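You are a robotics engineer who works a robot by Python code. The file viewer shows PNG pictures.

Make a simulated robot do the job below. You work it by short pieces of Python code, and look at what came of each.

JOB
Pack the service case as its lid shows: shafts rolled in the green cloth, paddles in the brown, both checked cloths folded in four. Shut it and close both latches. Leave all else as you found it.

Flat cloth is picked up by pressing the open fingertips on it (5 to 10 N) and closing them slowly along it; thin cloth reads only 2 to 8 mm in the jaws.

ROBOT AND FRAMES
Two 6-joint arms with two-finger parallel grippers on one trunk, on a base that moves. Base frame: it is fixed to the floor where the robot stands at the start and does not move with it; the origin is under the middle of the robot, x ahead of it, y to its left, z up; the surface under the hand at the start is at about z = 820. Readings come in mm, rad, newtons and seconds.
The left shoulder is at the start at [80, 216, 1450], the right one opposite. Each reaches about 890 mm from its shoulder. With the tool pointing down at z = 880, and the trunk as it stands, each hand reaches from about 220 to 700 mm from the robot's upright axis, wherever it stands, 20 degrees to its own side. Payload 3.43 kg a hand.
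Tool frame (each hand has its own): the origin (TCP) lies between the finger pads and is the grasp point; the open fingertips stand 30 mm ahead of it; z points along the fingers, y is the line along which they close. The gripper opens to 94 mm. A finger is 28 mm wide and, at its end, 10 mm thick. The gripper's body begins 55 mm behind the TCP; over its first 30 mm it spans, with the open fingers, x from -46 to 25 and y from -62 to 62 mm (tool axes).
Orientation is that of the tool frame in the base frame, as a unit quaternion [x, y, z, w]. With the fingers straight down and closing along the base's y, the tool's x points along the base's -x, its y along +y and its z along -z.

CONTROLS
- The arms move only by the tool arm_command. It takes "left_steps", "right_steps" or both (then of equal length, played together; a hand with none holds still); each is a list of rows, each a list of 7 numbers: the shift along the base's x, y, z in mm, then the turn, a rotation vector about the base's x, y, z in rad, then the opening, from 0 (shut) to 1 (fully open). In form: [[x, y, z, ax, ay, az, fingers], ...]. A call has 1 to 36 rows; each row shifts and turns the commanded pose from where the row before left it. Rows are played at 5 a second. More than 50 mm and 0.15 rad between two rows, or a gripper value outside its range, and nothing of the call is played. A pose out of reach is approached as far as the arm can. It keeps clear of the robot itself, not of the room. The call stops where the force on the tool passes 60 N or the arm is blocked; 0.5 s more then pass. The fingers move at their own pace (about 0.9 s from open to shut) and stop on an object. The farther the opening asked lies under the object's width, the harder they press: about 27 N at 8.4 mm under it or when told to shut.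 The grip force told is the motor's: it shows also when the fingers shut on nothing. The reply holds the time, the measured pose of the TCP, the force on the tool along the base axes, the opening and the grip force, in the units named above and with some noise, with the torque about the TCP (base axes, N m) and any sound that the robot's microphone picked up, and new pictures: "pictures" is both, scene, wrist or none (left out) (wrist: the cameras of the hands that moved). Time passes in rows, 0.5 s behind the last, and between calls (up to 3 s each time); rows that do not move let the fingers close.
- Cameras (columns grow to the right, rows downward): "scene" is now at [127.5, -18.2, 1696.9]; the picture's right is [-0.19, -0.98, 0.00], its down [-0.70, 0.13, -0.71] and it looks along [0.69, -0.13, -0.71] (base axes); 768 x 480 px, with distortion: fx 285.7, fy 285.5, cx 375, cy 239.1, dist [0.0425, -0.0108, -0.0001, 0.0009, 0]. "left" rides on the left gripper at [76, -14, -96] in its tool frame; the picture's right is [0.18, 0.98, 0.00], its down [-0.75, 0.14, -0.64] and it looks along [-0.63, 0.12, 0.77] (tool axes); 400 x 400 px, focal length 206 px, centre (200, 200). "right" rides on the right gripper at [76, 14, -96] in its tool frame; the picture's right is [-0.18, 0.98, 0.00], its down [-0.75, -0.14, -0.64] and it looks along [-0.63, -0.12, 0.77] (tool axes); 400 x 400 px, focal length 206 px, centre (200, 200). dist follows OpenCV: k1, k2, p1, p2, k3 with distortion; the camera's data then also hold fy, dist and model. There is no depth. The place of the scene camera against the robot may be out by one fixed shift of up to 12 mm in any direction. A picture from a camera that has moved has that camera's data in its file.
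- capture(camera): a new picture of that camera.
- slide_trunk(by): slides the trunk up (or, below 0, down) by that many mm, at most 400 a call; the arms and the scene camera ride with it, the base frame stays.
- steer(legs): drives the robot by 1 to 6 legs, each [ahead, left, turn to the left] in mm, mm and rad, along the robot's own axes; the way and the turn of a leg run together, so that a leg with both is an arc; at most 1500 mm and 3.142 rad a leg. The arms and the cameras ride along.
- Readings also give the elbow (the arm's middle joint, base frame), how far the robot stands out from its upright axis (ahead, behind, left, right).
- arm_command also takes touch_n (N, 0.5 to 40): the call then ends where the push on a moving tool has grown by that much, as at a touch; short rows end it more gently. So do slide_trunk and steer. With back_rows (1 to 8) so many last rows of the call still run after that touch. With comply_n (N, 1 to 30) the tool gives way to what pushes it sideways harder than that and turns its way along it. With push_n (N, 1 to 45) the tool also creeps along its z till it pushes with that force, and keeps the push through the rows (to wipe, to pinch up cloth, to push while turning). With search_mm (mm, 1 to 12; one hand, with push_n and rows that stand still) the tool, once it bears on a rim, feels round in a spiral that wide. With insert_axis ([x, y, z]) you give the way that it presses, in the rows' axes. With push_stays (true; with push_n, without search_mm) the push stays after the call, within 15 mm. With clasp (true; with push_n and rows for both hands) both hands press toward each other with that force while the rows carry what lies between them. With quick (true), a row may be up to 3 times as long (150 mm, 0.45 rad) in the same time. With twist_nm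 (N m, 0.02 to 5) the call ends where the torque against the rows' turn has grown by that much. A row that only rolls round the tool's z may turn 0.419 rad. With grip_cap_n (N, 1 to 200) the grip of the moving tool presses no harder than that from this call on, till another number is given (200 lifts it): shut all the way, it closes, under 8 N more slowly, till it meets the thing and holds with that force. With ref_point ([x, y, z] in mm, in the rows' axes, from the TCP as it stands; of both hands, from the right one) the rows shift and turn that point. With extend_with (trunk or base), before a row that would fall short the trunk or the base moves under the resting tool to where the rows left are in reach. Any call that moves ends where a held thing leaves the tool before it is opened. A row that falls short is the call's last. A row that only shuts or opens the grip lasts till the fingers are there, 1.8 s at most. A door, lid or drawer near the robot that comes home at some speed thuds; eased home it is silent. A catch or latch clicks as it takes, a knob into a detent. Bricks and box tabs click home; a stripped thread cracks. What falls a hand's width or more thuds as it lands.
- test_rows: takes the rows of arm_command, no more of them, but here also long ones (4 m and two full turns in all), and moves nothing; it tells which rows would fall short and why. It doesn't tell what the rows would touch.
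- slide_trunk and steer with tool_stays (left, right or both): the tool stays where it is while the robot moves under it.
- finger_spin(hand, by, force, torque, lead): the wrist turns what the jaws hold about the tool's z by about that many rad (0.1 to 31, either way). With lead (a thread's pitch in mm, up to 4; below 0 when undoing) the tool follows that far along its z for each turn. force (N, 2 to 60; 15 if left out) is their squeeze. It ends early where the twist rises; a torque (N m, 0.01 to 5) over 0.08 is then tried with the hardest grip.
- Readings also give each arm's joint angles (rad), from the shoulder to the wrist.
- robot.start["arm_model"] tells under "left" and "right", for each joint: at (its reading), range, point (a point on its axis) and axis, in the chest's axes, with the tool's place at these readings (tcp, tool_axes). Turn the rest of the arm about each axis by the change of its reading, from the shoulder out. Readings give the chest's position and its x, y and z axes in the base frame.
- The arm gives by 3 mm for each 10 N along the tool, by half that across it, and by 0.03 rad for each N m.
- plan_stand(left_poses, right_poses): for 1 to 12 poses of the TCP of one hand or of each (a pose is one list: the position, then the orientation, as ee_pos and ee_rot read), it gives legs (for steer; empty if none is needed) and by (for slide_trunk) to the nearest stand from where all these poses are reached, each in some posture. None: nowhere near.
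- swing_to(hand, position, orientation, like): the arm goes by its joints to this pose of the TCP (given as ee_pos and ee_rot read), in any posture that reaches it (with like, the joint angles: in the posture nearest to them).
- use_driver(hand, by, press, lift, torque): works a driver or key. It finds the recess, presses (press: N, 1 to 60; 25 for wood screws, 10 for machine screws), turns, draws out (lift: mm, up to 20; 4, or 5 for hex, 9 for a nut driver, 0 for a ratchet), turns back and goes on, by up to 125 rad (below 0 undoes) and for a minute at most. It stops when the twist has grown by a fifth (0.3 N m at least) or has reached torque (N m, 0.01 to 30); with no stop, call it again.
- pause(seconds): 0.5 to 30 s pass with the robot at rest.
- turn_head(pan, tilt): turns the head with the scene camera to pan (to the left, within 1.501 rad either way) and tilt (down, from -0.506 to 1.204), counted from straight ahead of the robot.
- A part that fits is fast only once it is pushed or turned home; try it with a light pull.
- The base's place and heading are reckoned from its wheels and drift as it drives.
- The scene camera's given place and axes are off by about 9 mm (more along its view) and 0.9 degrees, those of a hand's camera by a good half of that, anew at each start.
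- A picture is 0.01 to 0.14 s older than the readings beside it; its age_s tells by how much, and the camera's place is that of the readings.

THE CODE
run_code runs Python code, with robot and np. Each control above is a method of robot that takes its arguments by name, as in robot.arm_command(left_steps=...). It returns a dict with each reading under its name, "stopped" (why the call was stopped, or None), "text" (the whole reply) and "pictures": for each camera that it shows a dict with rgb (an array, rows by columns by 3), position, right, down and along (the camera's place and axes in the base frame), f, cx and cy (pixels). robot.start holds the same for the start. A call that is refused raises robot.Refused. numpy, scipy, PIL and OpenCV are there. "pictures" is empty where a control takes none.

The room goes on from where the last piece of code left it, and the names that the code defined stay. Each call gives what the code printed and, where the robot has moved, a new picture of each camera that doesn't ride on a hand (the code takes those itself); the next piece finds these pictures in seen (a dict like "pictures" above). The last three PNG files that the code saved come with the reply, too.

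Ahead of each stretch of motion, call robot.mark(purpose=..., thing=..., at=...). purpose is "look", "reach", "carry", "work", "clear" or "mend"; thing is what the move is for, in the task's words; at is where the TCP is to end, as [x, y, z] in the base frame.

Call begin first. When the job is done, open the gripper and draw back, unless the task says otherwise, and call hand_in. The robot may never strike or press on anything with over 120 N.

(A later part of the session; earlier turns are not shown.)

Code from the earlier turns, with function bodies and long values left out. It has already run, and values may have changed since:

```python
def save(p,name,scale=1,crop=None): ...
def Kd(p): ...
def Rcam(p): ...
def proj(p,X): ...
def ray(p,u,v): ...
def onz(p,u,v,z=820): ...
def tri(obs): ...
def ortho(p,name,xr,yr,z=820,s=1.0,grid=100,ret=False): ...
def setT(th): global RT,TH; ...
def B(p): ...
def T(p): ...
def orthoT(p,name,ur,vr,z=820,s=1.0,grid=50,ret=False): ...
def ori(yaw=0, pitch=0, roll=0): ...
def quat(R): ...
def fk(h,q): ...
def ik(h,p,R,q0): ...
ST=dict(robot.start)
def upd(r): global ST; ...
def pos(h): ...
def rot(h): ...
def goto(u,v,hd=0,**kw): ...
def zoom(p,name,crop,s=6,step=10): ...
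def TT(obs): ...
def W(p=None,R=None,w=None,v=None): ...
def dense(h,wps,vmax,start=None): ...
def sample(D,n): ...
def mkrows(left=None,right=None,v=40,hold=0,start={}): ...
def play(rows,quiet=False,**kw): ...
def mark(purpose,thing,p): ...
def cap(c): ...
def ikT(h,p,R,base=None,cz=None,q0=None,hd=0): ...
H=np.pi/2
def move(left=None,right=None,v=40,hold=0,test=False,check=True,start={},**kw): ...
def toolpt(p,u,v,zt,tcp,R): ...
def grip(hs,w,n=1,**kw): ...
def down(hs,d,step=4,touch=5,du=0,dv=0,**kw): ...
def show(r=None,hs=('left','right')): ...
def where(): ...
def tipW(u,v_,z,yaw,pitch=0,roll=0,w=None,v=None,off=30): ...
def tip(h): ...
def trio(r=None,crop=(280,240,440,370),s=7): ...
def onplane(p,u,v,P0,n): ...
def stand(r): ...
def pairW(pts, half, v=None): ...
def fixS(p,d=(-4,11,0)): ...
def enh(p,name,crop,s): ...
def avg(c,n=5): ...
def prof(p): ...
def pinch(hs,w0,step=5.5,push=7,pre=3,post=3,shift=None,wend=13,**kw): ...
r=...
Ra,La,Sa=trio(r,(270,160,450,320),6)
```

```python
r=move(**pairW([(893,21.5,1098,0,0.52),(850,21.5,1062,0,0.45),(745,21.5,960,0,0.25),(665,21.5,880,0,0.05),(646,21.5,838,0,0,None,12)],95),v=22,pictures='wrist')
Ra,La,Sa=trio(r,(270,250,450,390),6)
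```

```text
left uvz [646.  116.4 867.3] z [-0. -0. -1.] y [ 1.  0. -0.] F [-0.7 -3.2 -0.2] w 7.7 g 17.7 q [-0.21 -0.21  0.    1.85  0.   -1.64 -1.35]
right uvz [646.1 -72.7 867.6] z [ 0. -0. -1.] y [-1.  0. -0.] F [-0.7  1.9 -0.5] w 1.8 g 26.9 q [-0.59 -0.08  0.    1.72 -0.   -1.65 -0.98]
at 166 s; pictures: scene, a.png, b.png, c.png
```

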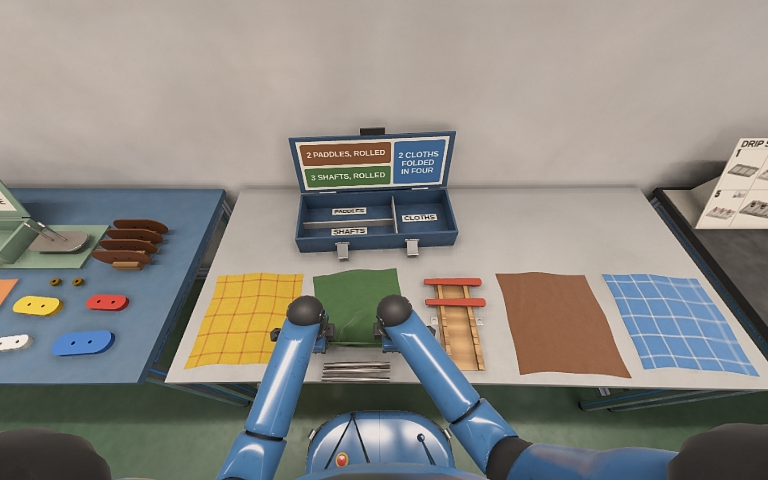

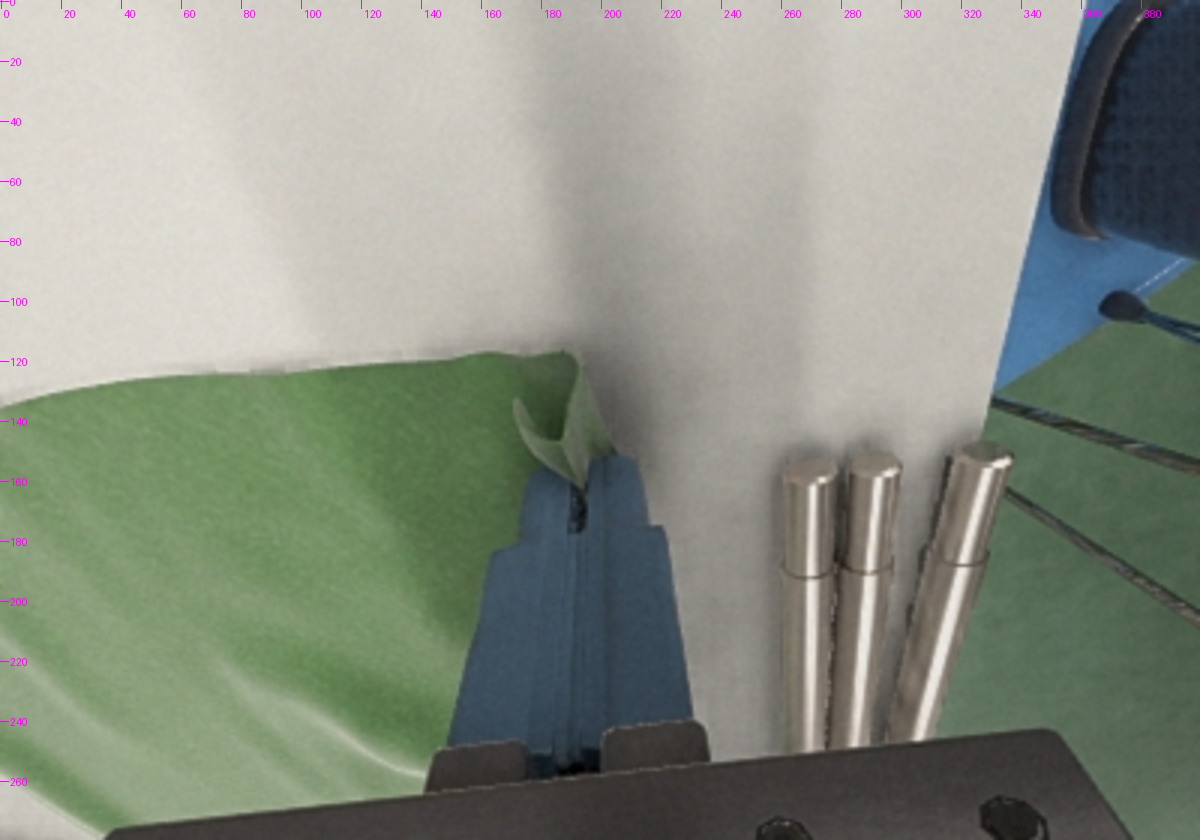

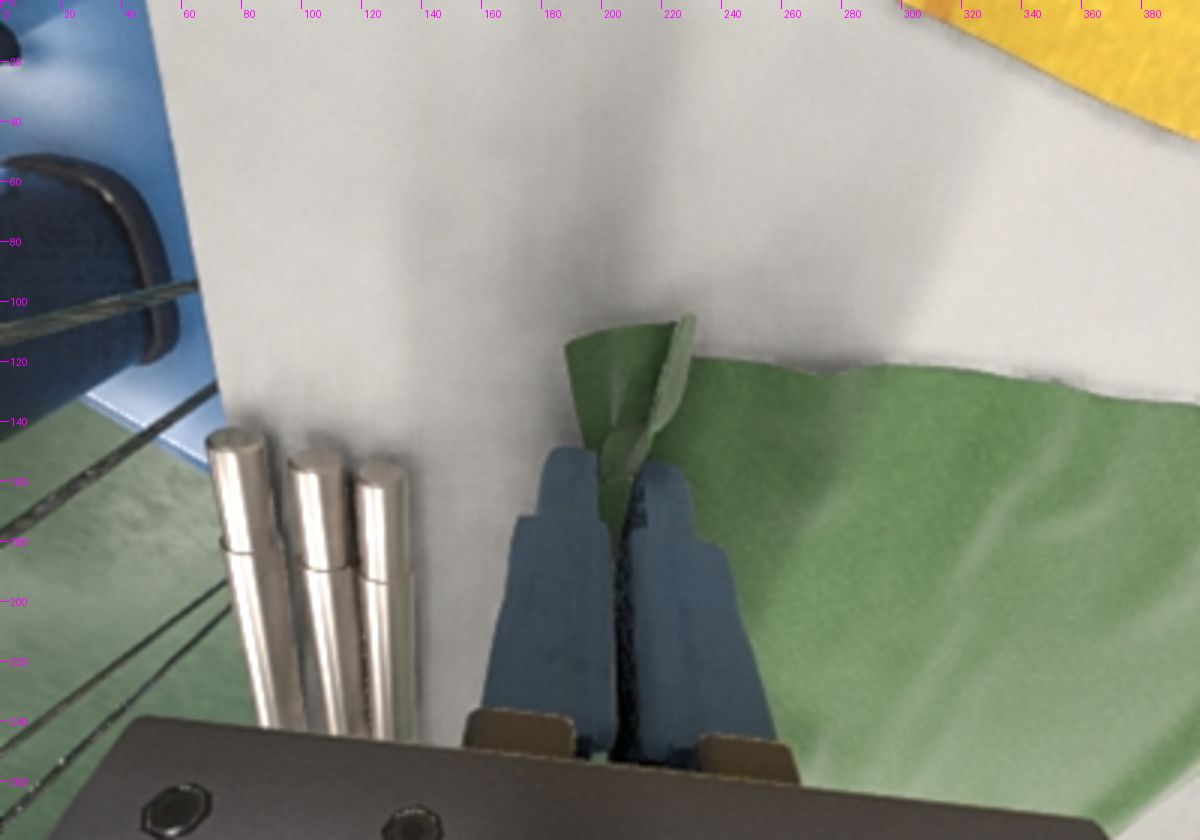

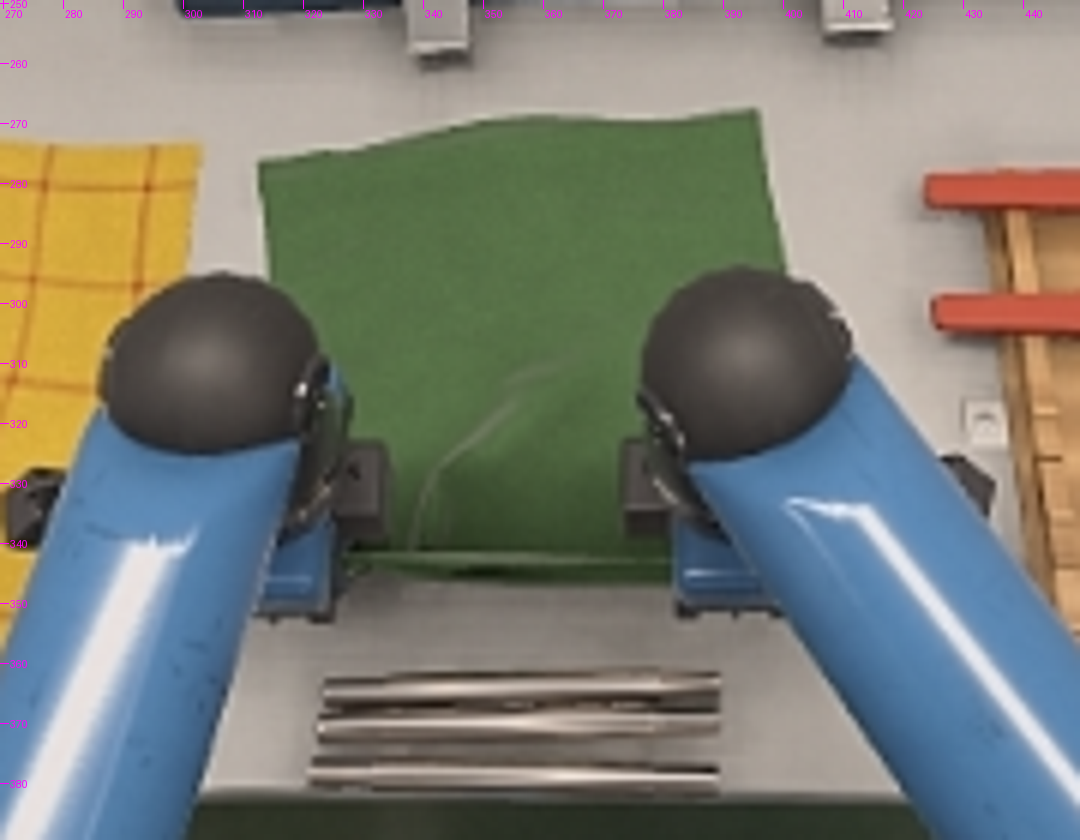

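```python
print('R',[T(onz(Ra,*uv,829)).round(1)[:2] for uv in [(269,160),(291,158),(327,155),(267.5,245),(283,245),(303.5,244)]],'edge',[T(onz(Ra,*uv,822)).round(1)[:2] for uv in [(361,2),(328,143)]])
print('L',[T(onz(La,*uv,829)).round(1)[:2] for uv in [(126.5,162),(105,158),(78,150),(129,244),(112,243),(93,241)]],'edge',[T(onz(La,*uv,822)).round(1)[:2] for uv in [(51,2),(74,140)]])
mark('clear','green cloth',(650,-72,915))
grip(['left','right'],16,2)
r=move(right=[W((646,-72,900),v=14,w=16),W((625,-50,925),w=30)],left=[W((646,116,900),v=14,w=16),W((700,200,950),w=30)],v=25,pictures='wrist')
Ra,La,Sa=trio(r,(270,250,450,390),6)
orthoT(Ra,'a.png',(530,760),(-140,140),829,3.5,20)
orthoT(fixS(Sa,(4,11,0)),'c.png',(530,960),(-180,220),824,2.5,50)
```

```text
R [array([596.2, -66.1]), array([580.4, -64.8]), array([555. , -62.6]), array([595.,  36.]), array([579.,  39.]), array([558.1,  41.1])] edge [array([ 551.7, -143.9]), array([552.3, -68.2])]
L [array([592.2, 107.7]), array([576.9, 108.1]), array([558.7, 111.1]), array([591.2,   9.2]), array([573.9,   7.6]), array([555. ,   7.3])] edge [array([556.6, 188.5]), array([553.6, 114.6])]
left uvz [646.1 116.6 867.9] z [-0. -0. -1.] y [ 1.  0. -0.] F [-2.  -3.   0.5] w 15.7 g 0.1 q [-0.21 -0.21  0.    1.85  0.   -1.64 -1.36]
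right uvz [646.2 -73.7 867.4] z [ 0. -0. -1.] y [-1.  0. -0.] F [-0.6  0.5 -0.6] w 15.7 g 0.0 q [-0.59 -0.08  0.    1.72 -0.   -1.65 -0.98]
left uvz [700.3 200.3 950.1] z [-0.01  0.   -1.  ] y [ 1.    0.   -0.01] F [-1.6 -3.5 -2.2] w 28.3 g 0.0 q [ 0.08 -0.06  0.    1.96  0.   -1.91 -1.64]
right uvz [624.9 -49.3 924.9] z [-0. -0. -1.] y [-1.  0.  0.] F [-1.   1.1 -1.7] w 30.8 g 0.2 q [-0.69 -0.07  0.    1.9  -0.   -1.83 -0.88]
at 169 s; pictures: scene, b.png, a.png, c.png
```

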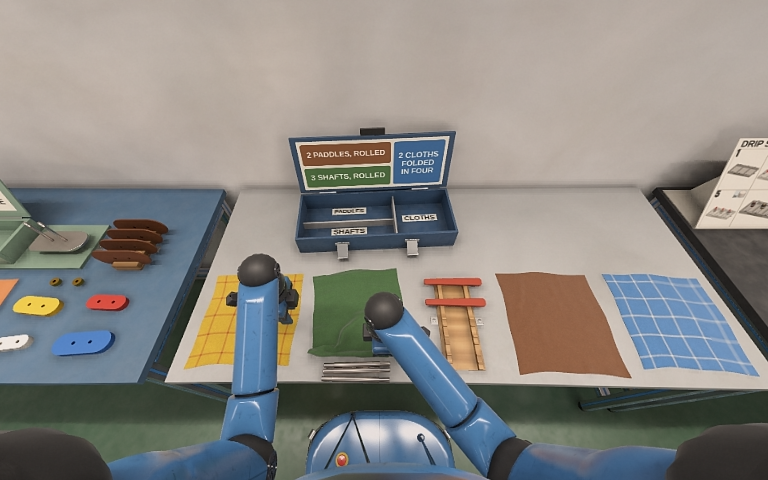

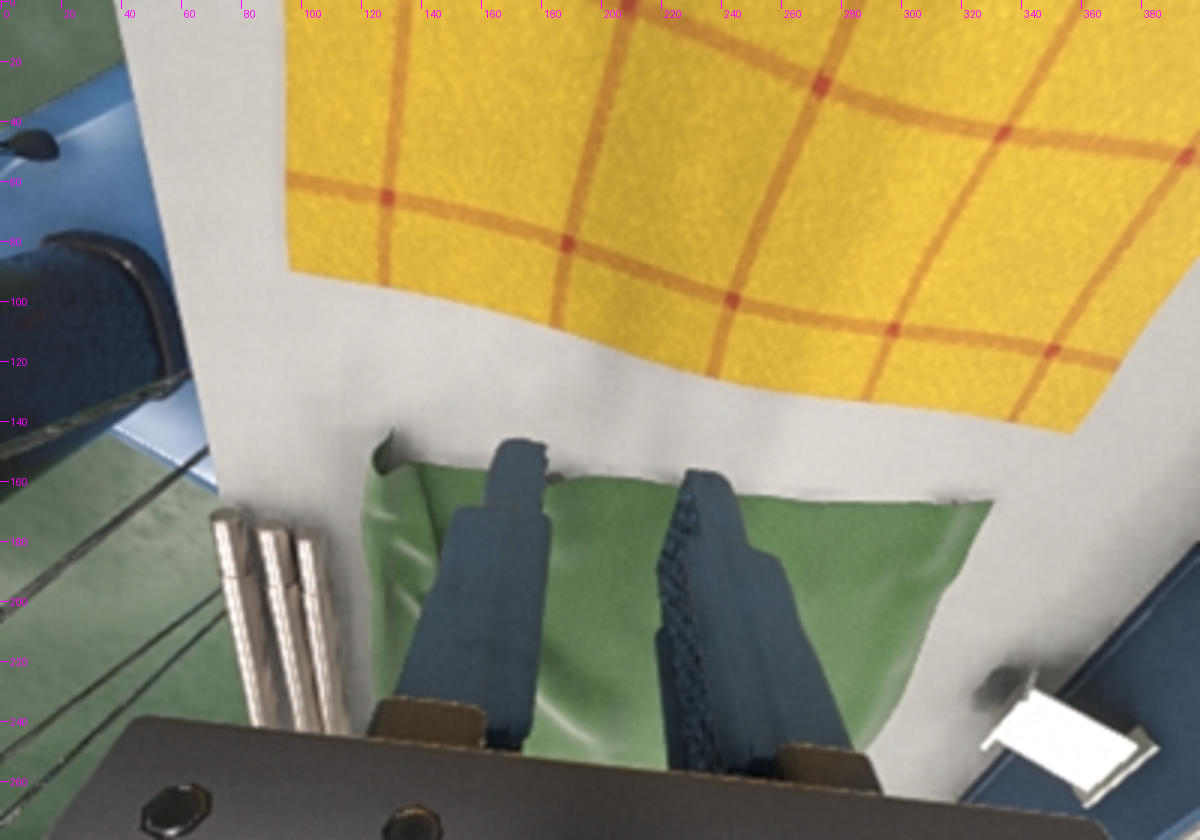

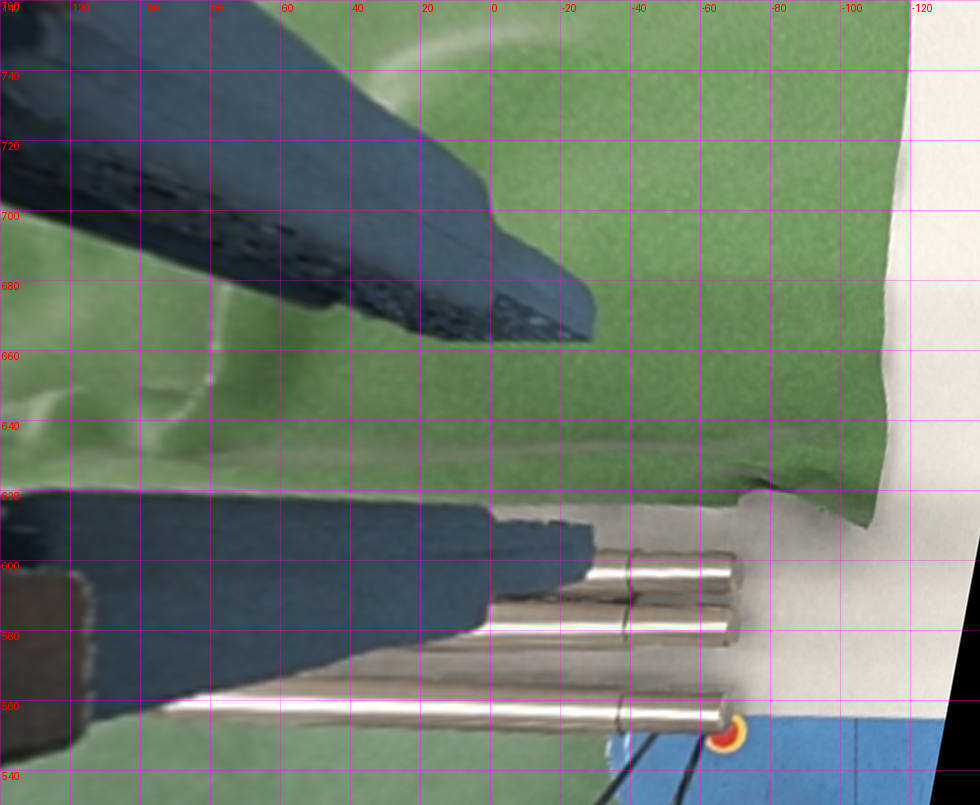

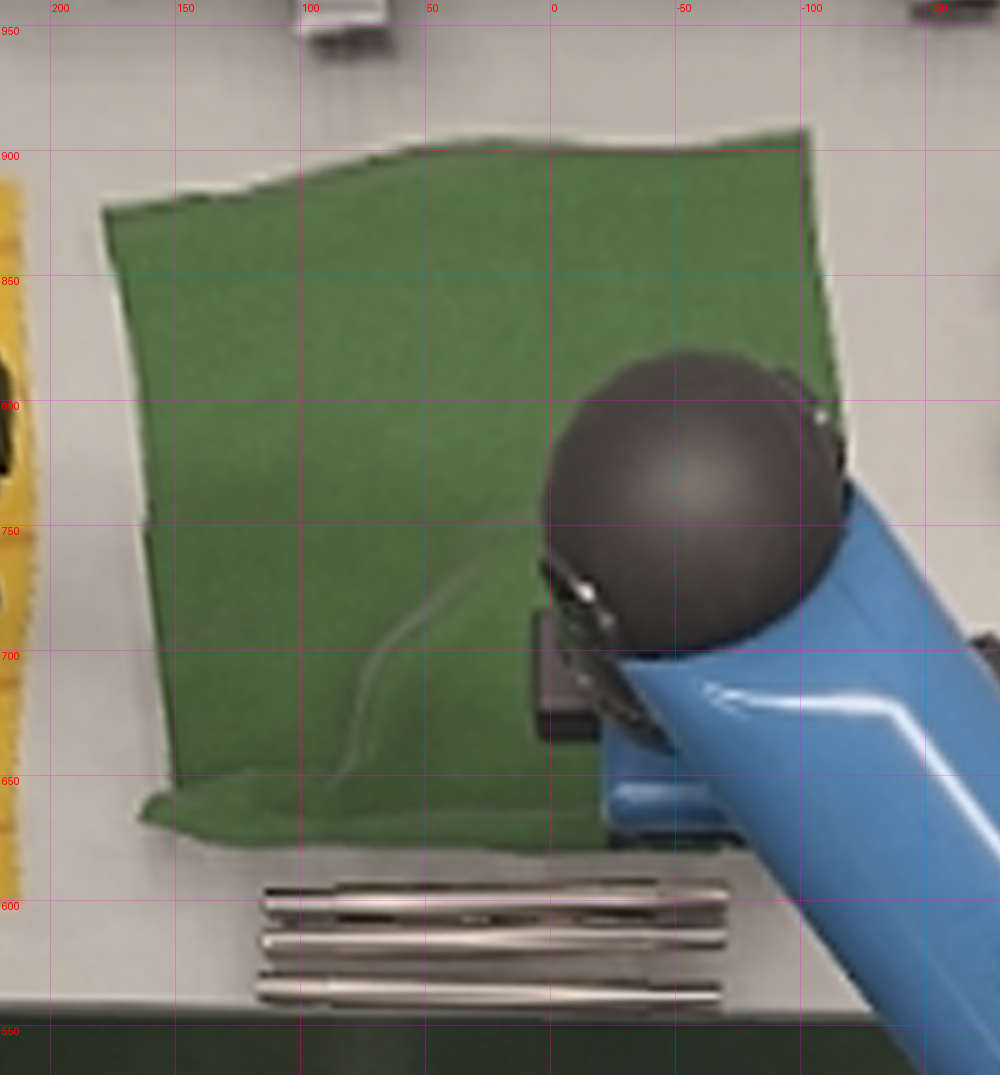

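```python
mark('mend','shaft at the table edge',(556,22,853))
r=move(right=[W((575,5,905),w=19),W((556,22,874),ori(H),v=14,w=19)],v=22,pictures='wrist')
Ra=r['pictures']['right']; zoom(Ra,'a.png',(100,0,300,280),4,10)
orthoT(Ra,'b.png',(520,640),(-90,120),829,5,10)
```

```text
right uvz [555.9  22.1 874. ] z [ 0. -0. -1.] y [-1.  0. -0.] F [-0.9  0.9 -1.1] w 19.9 g 0.1 q [-0.99 -0.06  0.    1.73 -0.   -1.66 -0.58]
at 171 s; pictures: scene, a.png, b.png
```

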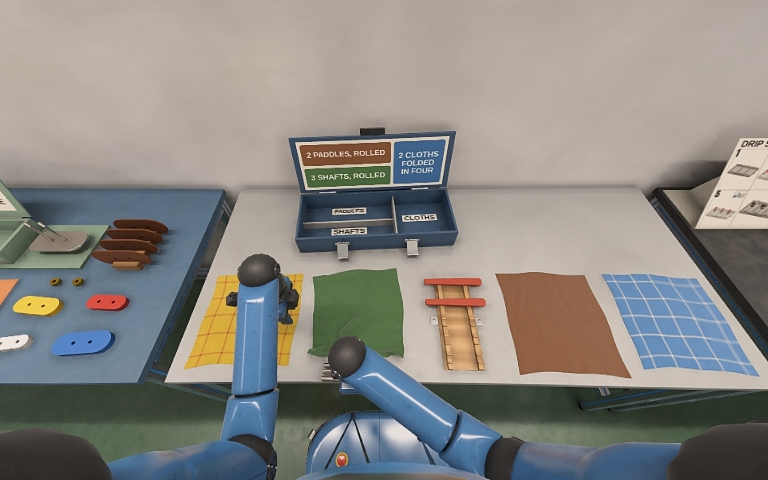

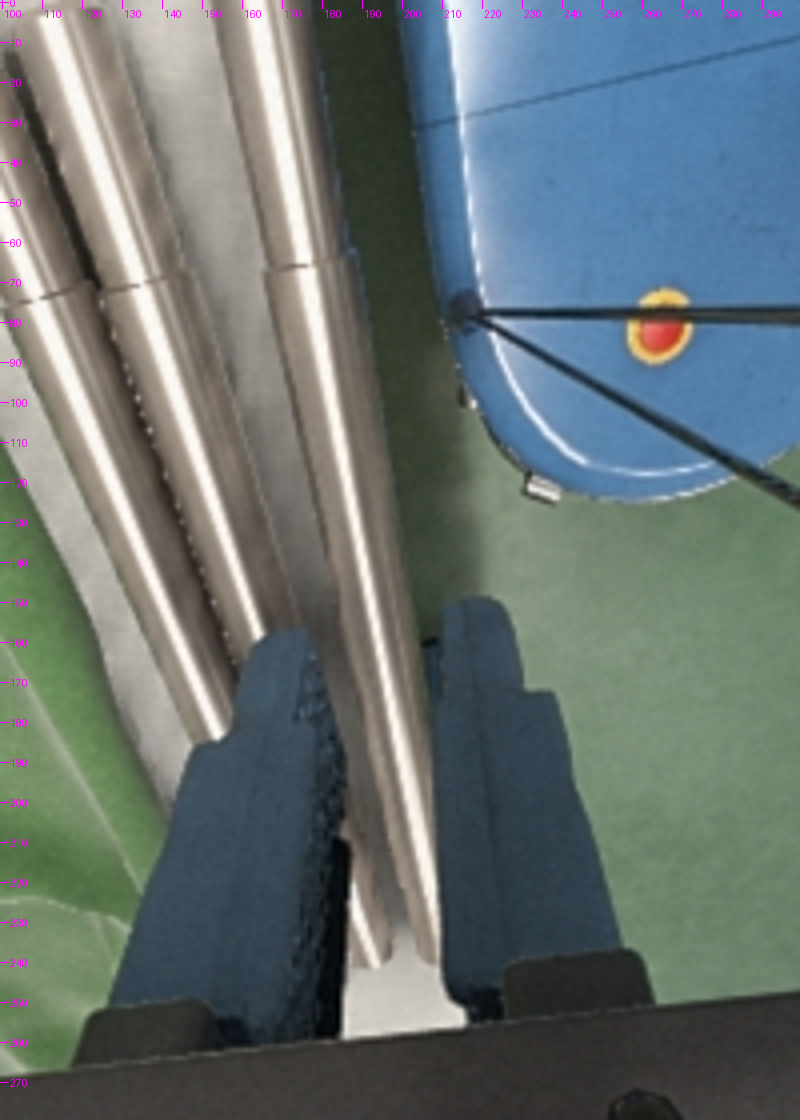

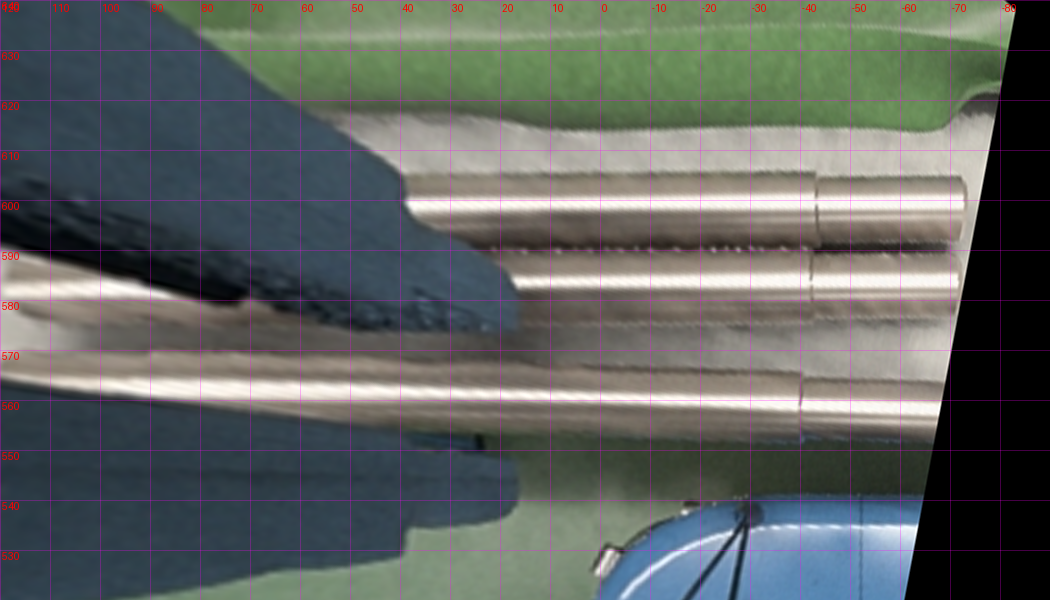

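```python
r=move(right=[W((556.6,22,868),w=16.5,v=3),W((556.6,22,861.5),w=16.5,v=3)])
r=move(right=[W((561,22,860.5),v=1.5),W((565,22,857),v=1.5),W((566,22,853.3),v=1.5)],pictures='wrist')
Ra=r['pictures']['right']; zoom(Ra,'a.png',(100,0,300,280),4,10)
r=grip('right',0,1,pictures='wrist')
Ra=r['pictures']['right']; orthoT(Ra,'b.png',(520,640),(-90,120),829,5,10)
```

```text
right uvz [556.3  21.5 862.4] z [ 0. -0. -1.] y [-1.  0. -0.] F [-1.1  1.2  0.5] w 16.8 g 0.0 q [-0.99 -0.06  0.    1.7  -0.   -1.63 -0.58]
right uvz [565.3  22.  863.3] z [ 0.02 -0.   -1.  ] y [-1.    0.   -0.02] F [-4.1 -4.5 24.8] w 16.4 g 0.0 q [-0.97 -0.05  0.    1.68 -0.02 -1.62 -0.6 ]
right uvz [566.4  22.4 863.7] z [ 0.01 -0.   -1.  ] y [-1.    0.01 -0.01] F [-2.3 -4.  28.7] w 0.0 g 19.0 q [-0.96 -0.04  0.    1.68 -0.   -1.63 -0.6 ]
at 176 s; pictures: scene, a.png, b.png
```

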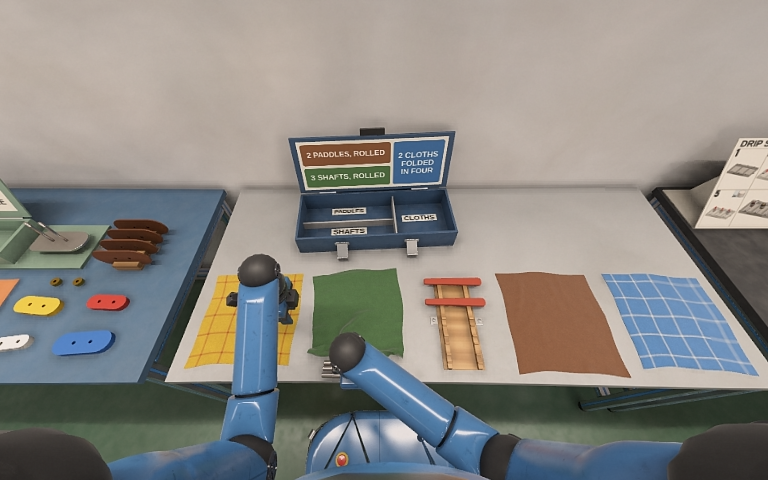

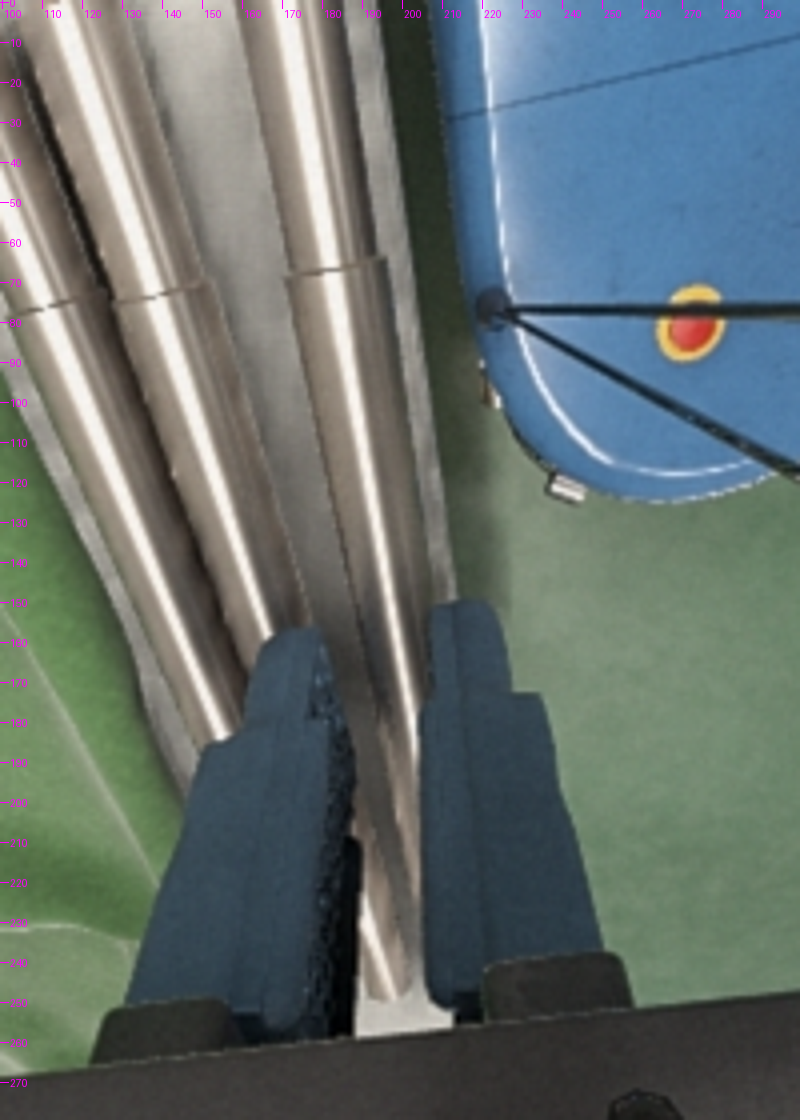

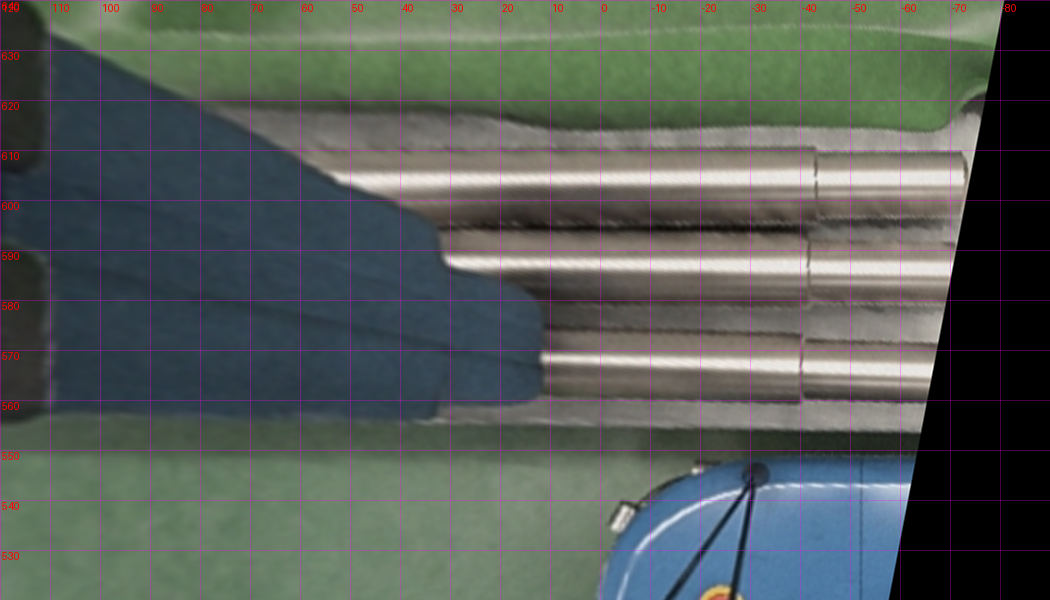

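```python
mark('mend','shafts: roll them apart',(606,22,864))
r=move(right=[W((566.4,22,863),v=4),W((566.4,22,869),v=4),W((585,22,869),v=8),W((585,22,866),v=3)],start={'right':((566.4,22,852.6),ori(H))},pictures='wrist')
orthoT(r['pictures']['right'],'a.png',(520,640),(-90,120),829,5,10)
rows=[[0,0,0,0,0,0,0]]*3+[list(map(float,B([2.4,0,0])))+[0,0,0,0]]*9+[[0,0,0,0,0,0,0]]*2
r=play({'right_steps':rows},push_n=5,pictures='wrist')
orthoT(r['pictures']['right'],'b.png',(520,640),(-90,120),829,5,10)
```

```text
right uvz [584.6  22.1 866.4] z [ 0. -0. -1.] y [-1.  0. -0.] F [ 0.4  1.7 -1.7] w 0.0 g 19.1 q [-0.92 -0.02  0.    1.66 -0.   -1.64 -0.65]
right uvz [606.3  22.2 863.9] z [ 0. -0. -1.] y [-1.  0. -0.] F [-2.8  0.2  4.4] w 0.0 g 18.9 q [-0.87  0.02  0.    1.61 -0.   -1.62 -0.7 ]
at 181 s; pictures: scene, a.png, b.png
```

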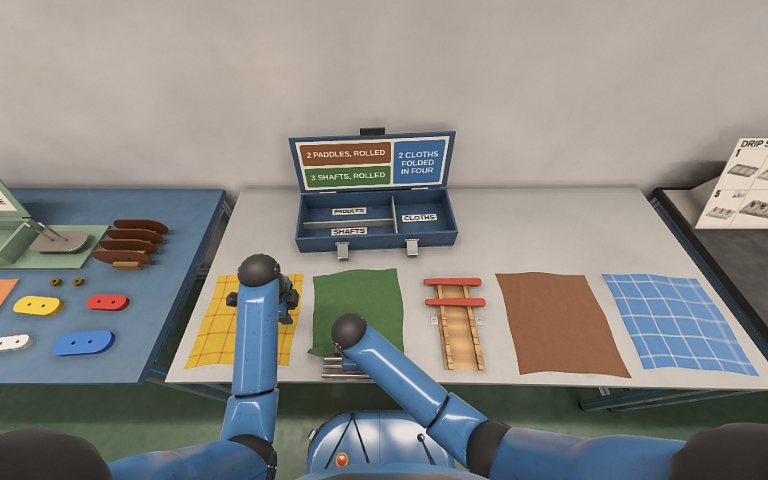

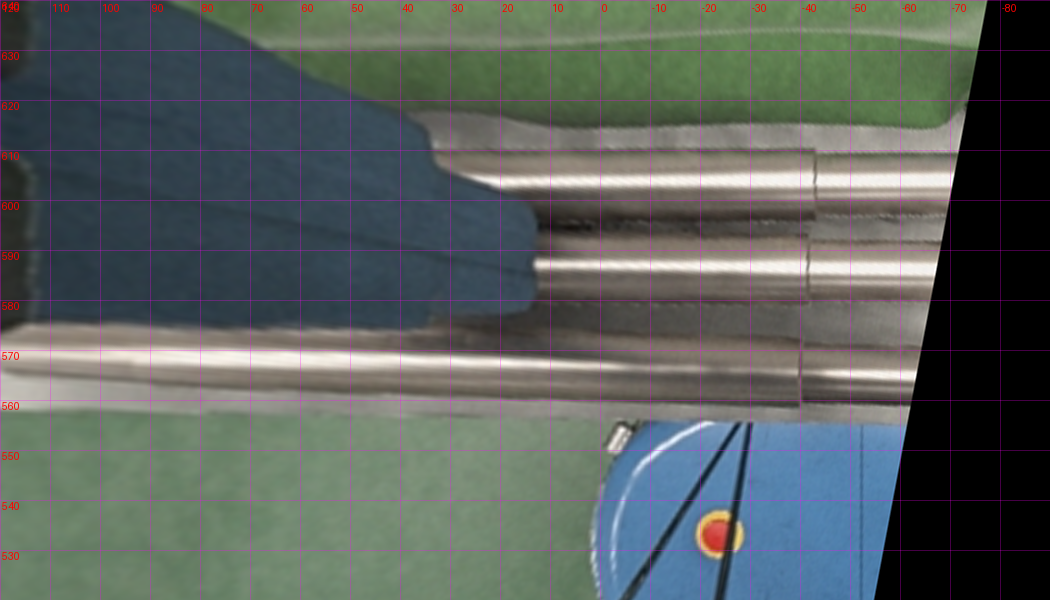

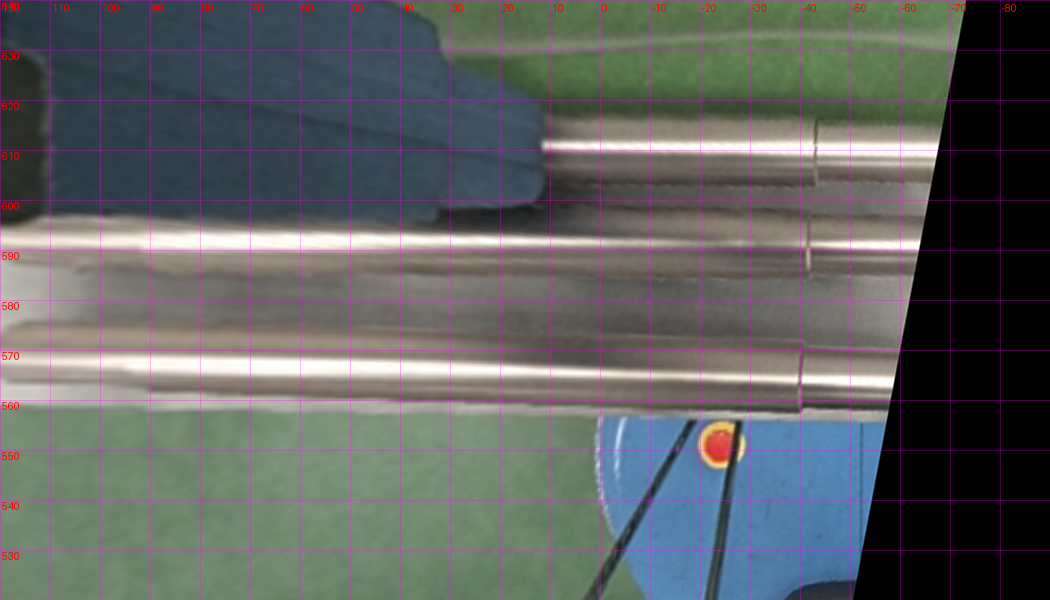

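```python
rows=[list(map(float,B([2.3,0,0])))+[0,0,0,0]]*8+[[0,0,0,0,0,0,0]]*2
r=play({'right_steps':rows},push_n=5)
p=pos('right')
mark('reach','shaft at the table edge',(563,22,852))
r=move(right=[W(p+[0,0,10],v=4),W((590,22,880),w=17,v=12),W((563,22,872),w=17,v=10)],pictures='wrist')
orthoT(r['pictures']['right'],'b.png',(520,660),(-90,120),829,5,10)
```

```text
right uvz [625.7  22.  863.9] z [ 0. -0. -1.] y [-1.  0. -0.] F [-0.8 -1.   5.2] w 0.0 g 19.5 q [-0.83  0.06  0.    1.57 -0.   -1.62 -0.74]
right uvz [562.3  22.1 869.6] z [ 0.01 -0.   -1.  ] y [-1.    0.   -0.01] F [-0.5  1.6 -0.5] w 17.1 g 0.1 q [-0.98 -0.06  0.    1.71 -0.   -1.65 -0.6 ]
at 186 s; pictures: scene, b.png
```

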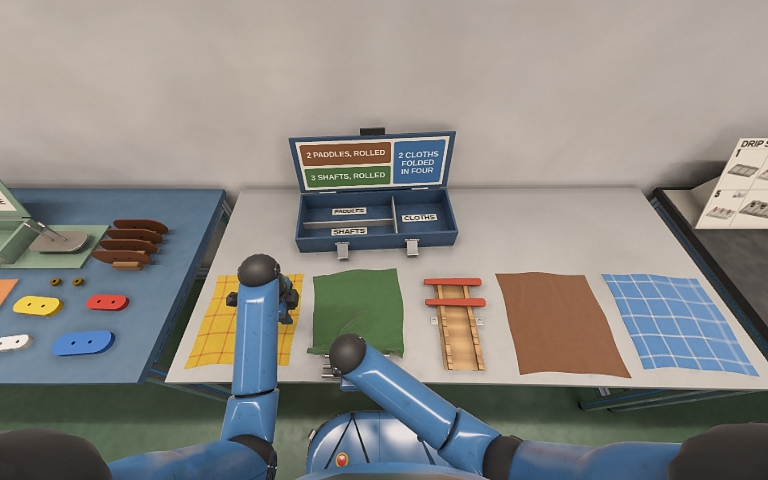

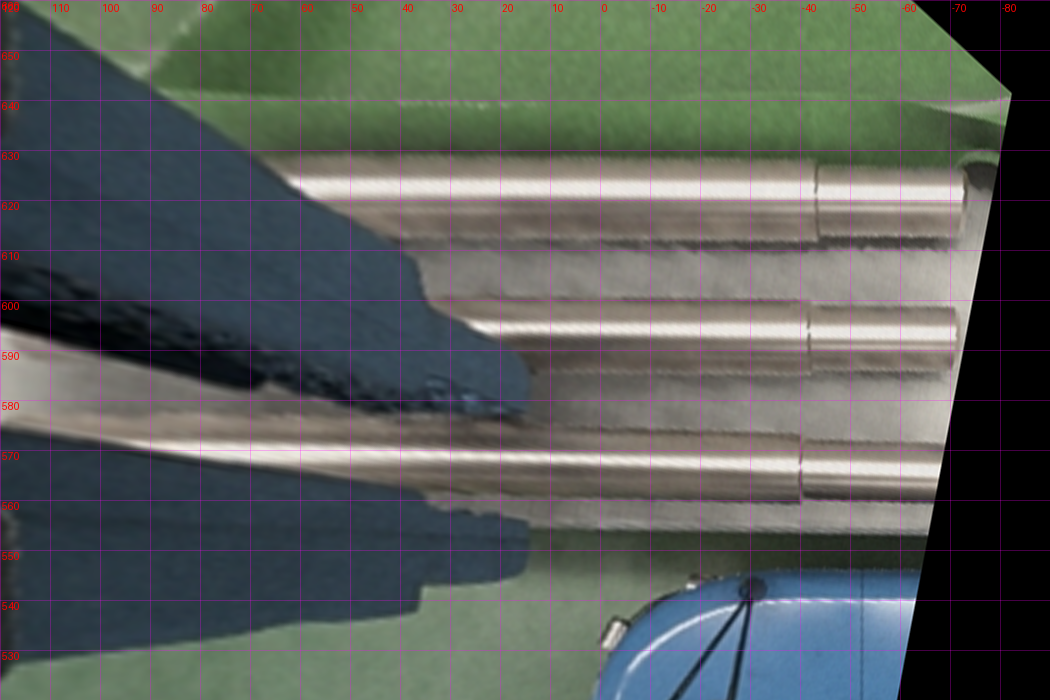

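```python
r=move(right=[W((564,22,866),ori(H),v=3)])
r=down('right',13.5,2,8,pictures='wrist')
if pos('right')[2]<856:
    r=grip('right',0,1,pictures='wrist')
orthoT(r['pictures']['right'],'b.png',(520,660),(-90,120),829,5,10)
```

```text
right uvz [563.7  21.9 865.9] z [-0.01 -0.   -1.  ] y [-1.    0.    0.01] F [-0.   0.9 -0.9] w 17.1 g 0.1 q [-0.97 -0.05  0.    1.69  0.   -1.64 -0.61]
right uvz [564.4  22.  852.8] z [-0.01 -0.   -1.  ] y [-1.    0.    0.01] F [-1.   0.6 -0.1] w 17.1 g 0.0 q [-0.96 -0.05  0.    1.65  0.   -1.6  -0.61]
right uvz [563.7  22.  852.6] z [-0.01 -0.   -1.  ] y [-1.    0.    0.01] F [-1.  -0.1  0.4] w 13.3 g 26.9 q [-0.96 -0.05  0.    1.65  0.   -1.6  -0.61]
at 189 s; pictures: scene, b.png
```

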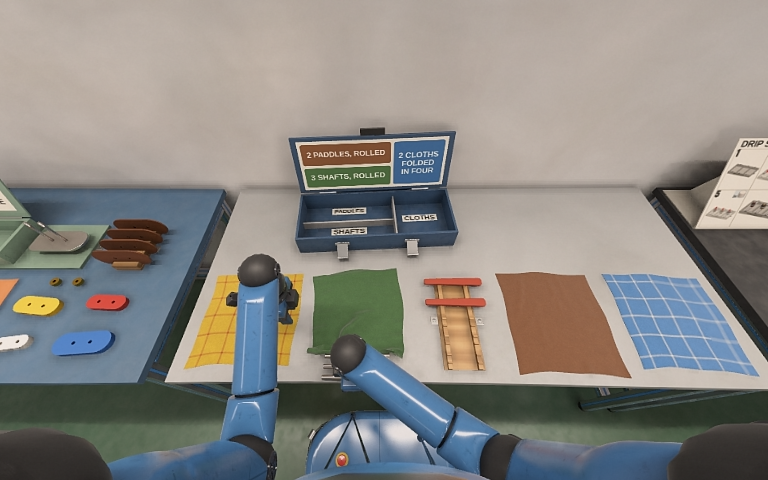

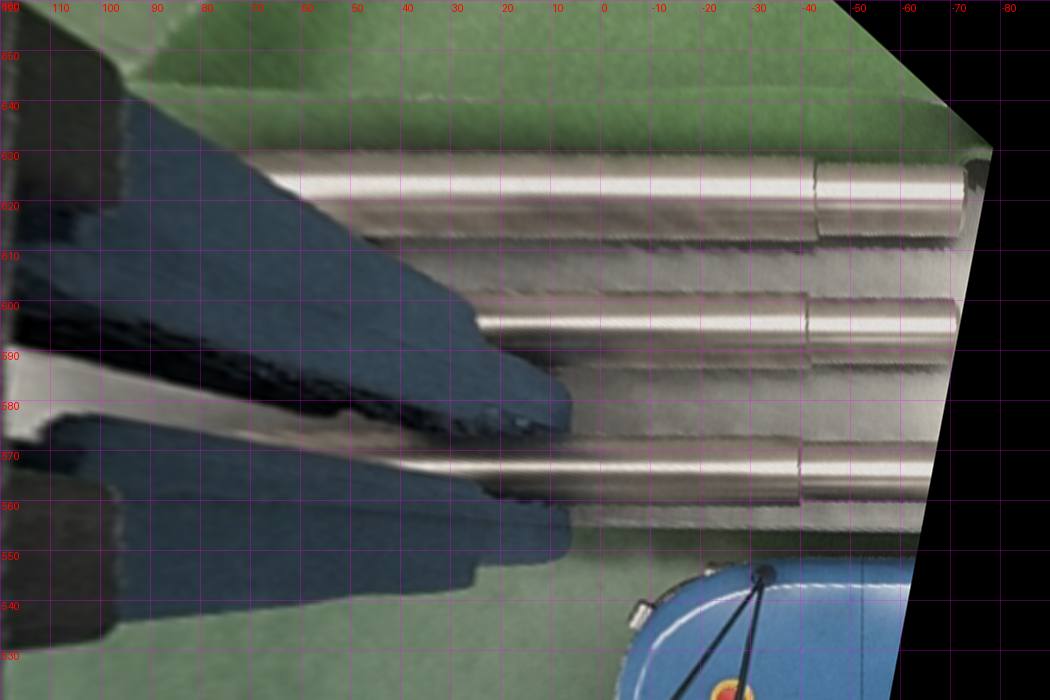

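```python
GY=0.07
mark('carry','shaft',(838,32,856))
r=move(right=[W((564,22,885),v=16),W((640,24,905)),W((800,30,893),ori(H+GY)),W((838,32,872),v=22),W((838,32,858),v=8)],pictures='wrist')
r=down('right',3,1.5,5)
grip('right',18,2)
mark('reach','second shaft',(592,22,853))
r=move(right=[W((838,32,885),v=16,w=18),W((780,30,903)),W((620,22,893),ori(H)),W((591,22,872),v=18)],pictures='wrist')
orthoT(r['pictures']['right'],'b.png',(520,660),(-90,120),829,5,10)
orthoT(fixS(cap('scene'),(4,11,0)),'c.png',(530,960),(-180,220),826,2.5,50)
```

```text
right uvz [838.9  31.4 858. ] z [ 0. -0. -1.] y [-1.   -0.07 -0.  ] F [-0.8 -0.2 -1.7] w 13.3 g 26.7 q [-0.56  0.66  0.    0.63 -0.   -1.29 -1.09]
right uvz [838.2  31.9 854.5] z [ 0. -0. -1.] y [-1.   -0.07 -0.  ] F [ 0.1 -0.1 -1.8] w 13.3 g 27.0 q [-0.56  0.67  0.    0.6  -0.   -1.27 -1.09]
right uvz [838.5  31.9 855.4] z [ 0. -0. -1.] y [-1.   -0.07 -0.  ] F [ 0.5 -0.9 -0.3] w 18.5 g 0.0 q [-0.56  0.67  0.    0.6  -0.   -1.27 -1.09]
right uvz [590.5  21.8 871.7] z [ 0.01  0.   -1.  ] y [-1.    0.   -0.01] F [ 0.  -0.9 -0.1] w 18.5 g 0.1 q [-0.91 -0.01  0.    1.67 -0.   -1.65 -0.66]
at 196 s; pictures: scene, b.png, c.png
```

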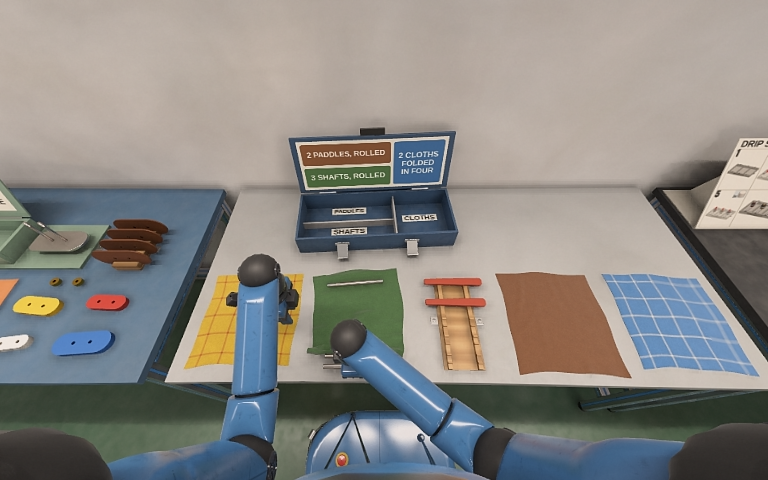

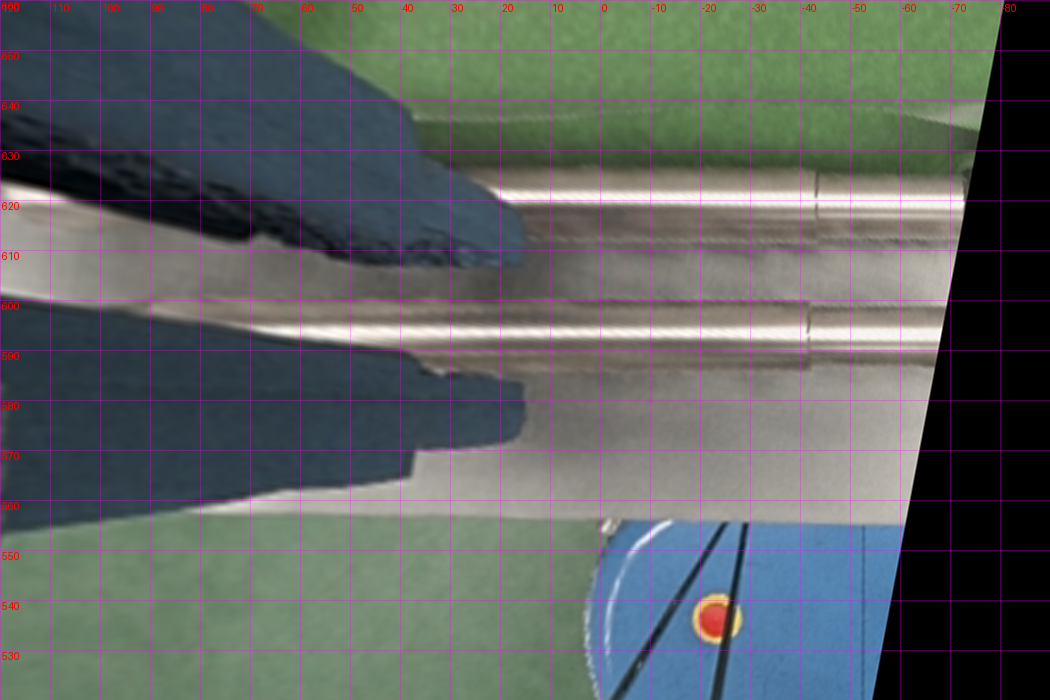

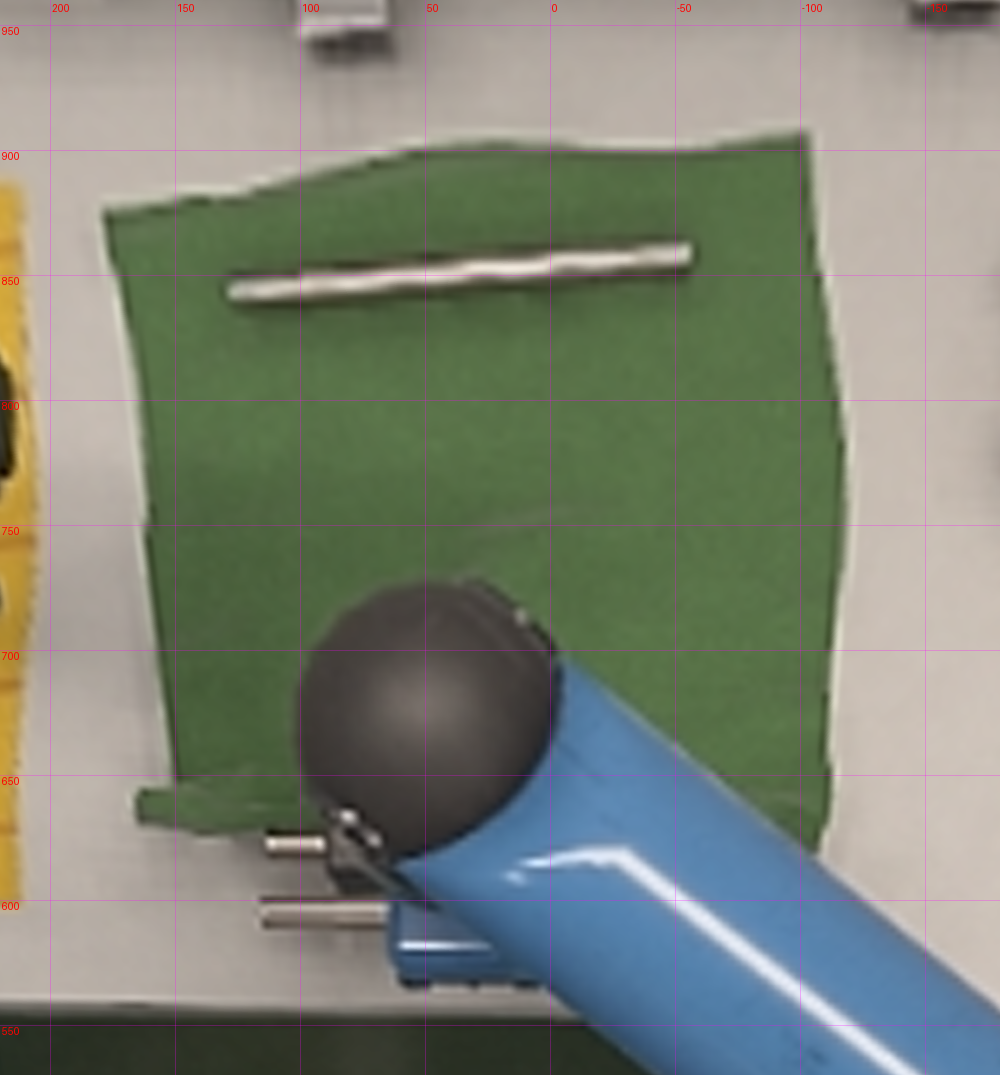

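```python
r=move(right=[W((588.8,22,866),ori(H),v=4)])
r=down('right',13.5,3,8)
assert pos('right')[2]<856
r=grip('right',0,1); assert 12<ST['right_width']<15
mark('carry','second shaft',(810,30,856))
r=move(right=[W((589,22,885),v=16),W((650,24,903)),W((780,28,890),ori(H+GY)),W((810,30,872),v=20)],pictures='wrist')
orthoT(r['pictures']['right'],'b.png',(740,920),(-120,160),831,4,10)
```

```text
right uvz [588.7  21.8 865.7] z [-0.01  0.   -1.  ] y [-1.    0.    0.01] F [-1.2 -0.4  0. ] w 18.5 g 0.1 q [-0.91 -0.01  0.    1.65  0.   -1.64 -0.66]
right uvz [589.1  21.9 852.6] z [-0.01  0.   -1.  ] y [-1.    0.    0.01] F [1.2 0.1 0.2] w 18.5 g 0.0 q [-0.91 -0.01  0.    1.6   0.   -1.6  -0.66]
right uvz [589.3  22.  852.5] z [-0.01  0.   -1.  ] y [-1.    0.    0.01] F [ 1.3  0.2 -0.4] w 13.3 g 27.2 q [-0.91 -0.01  0.    1.6   0.   -1.6  -0.66]
right uvz [810.2  29.7 871.9] z [-0.   -0.01 -1.  ] y [-1.   -0.07  0.  ] F [ 1.8  1.1 -1. ] w 13.3 g 27.5 q [-0.58  0.52  0.    0.92 -0.   -1.45 -1.06]
at 202 s; pictures: scene, b.png
```

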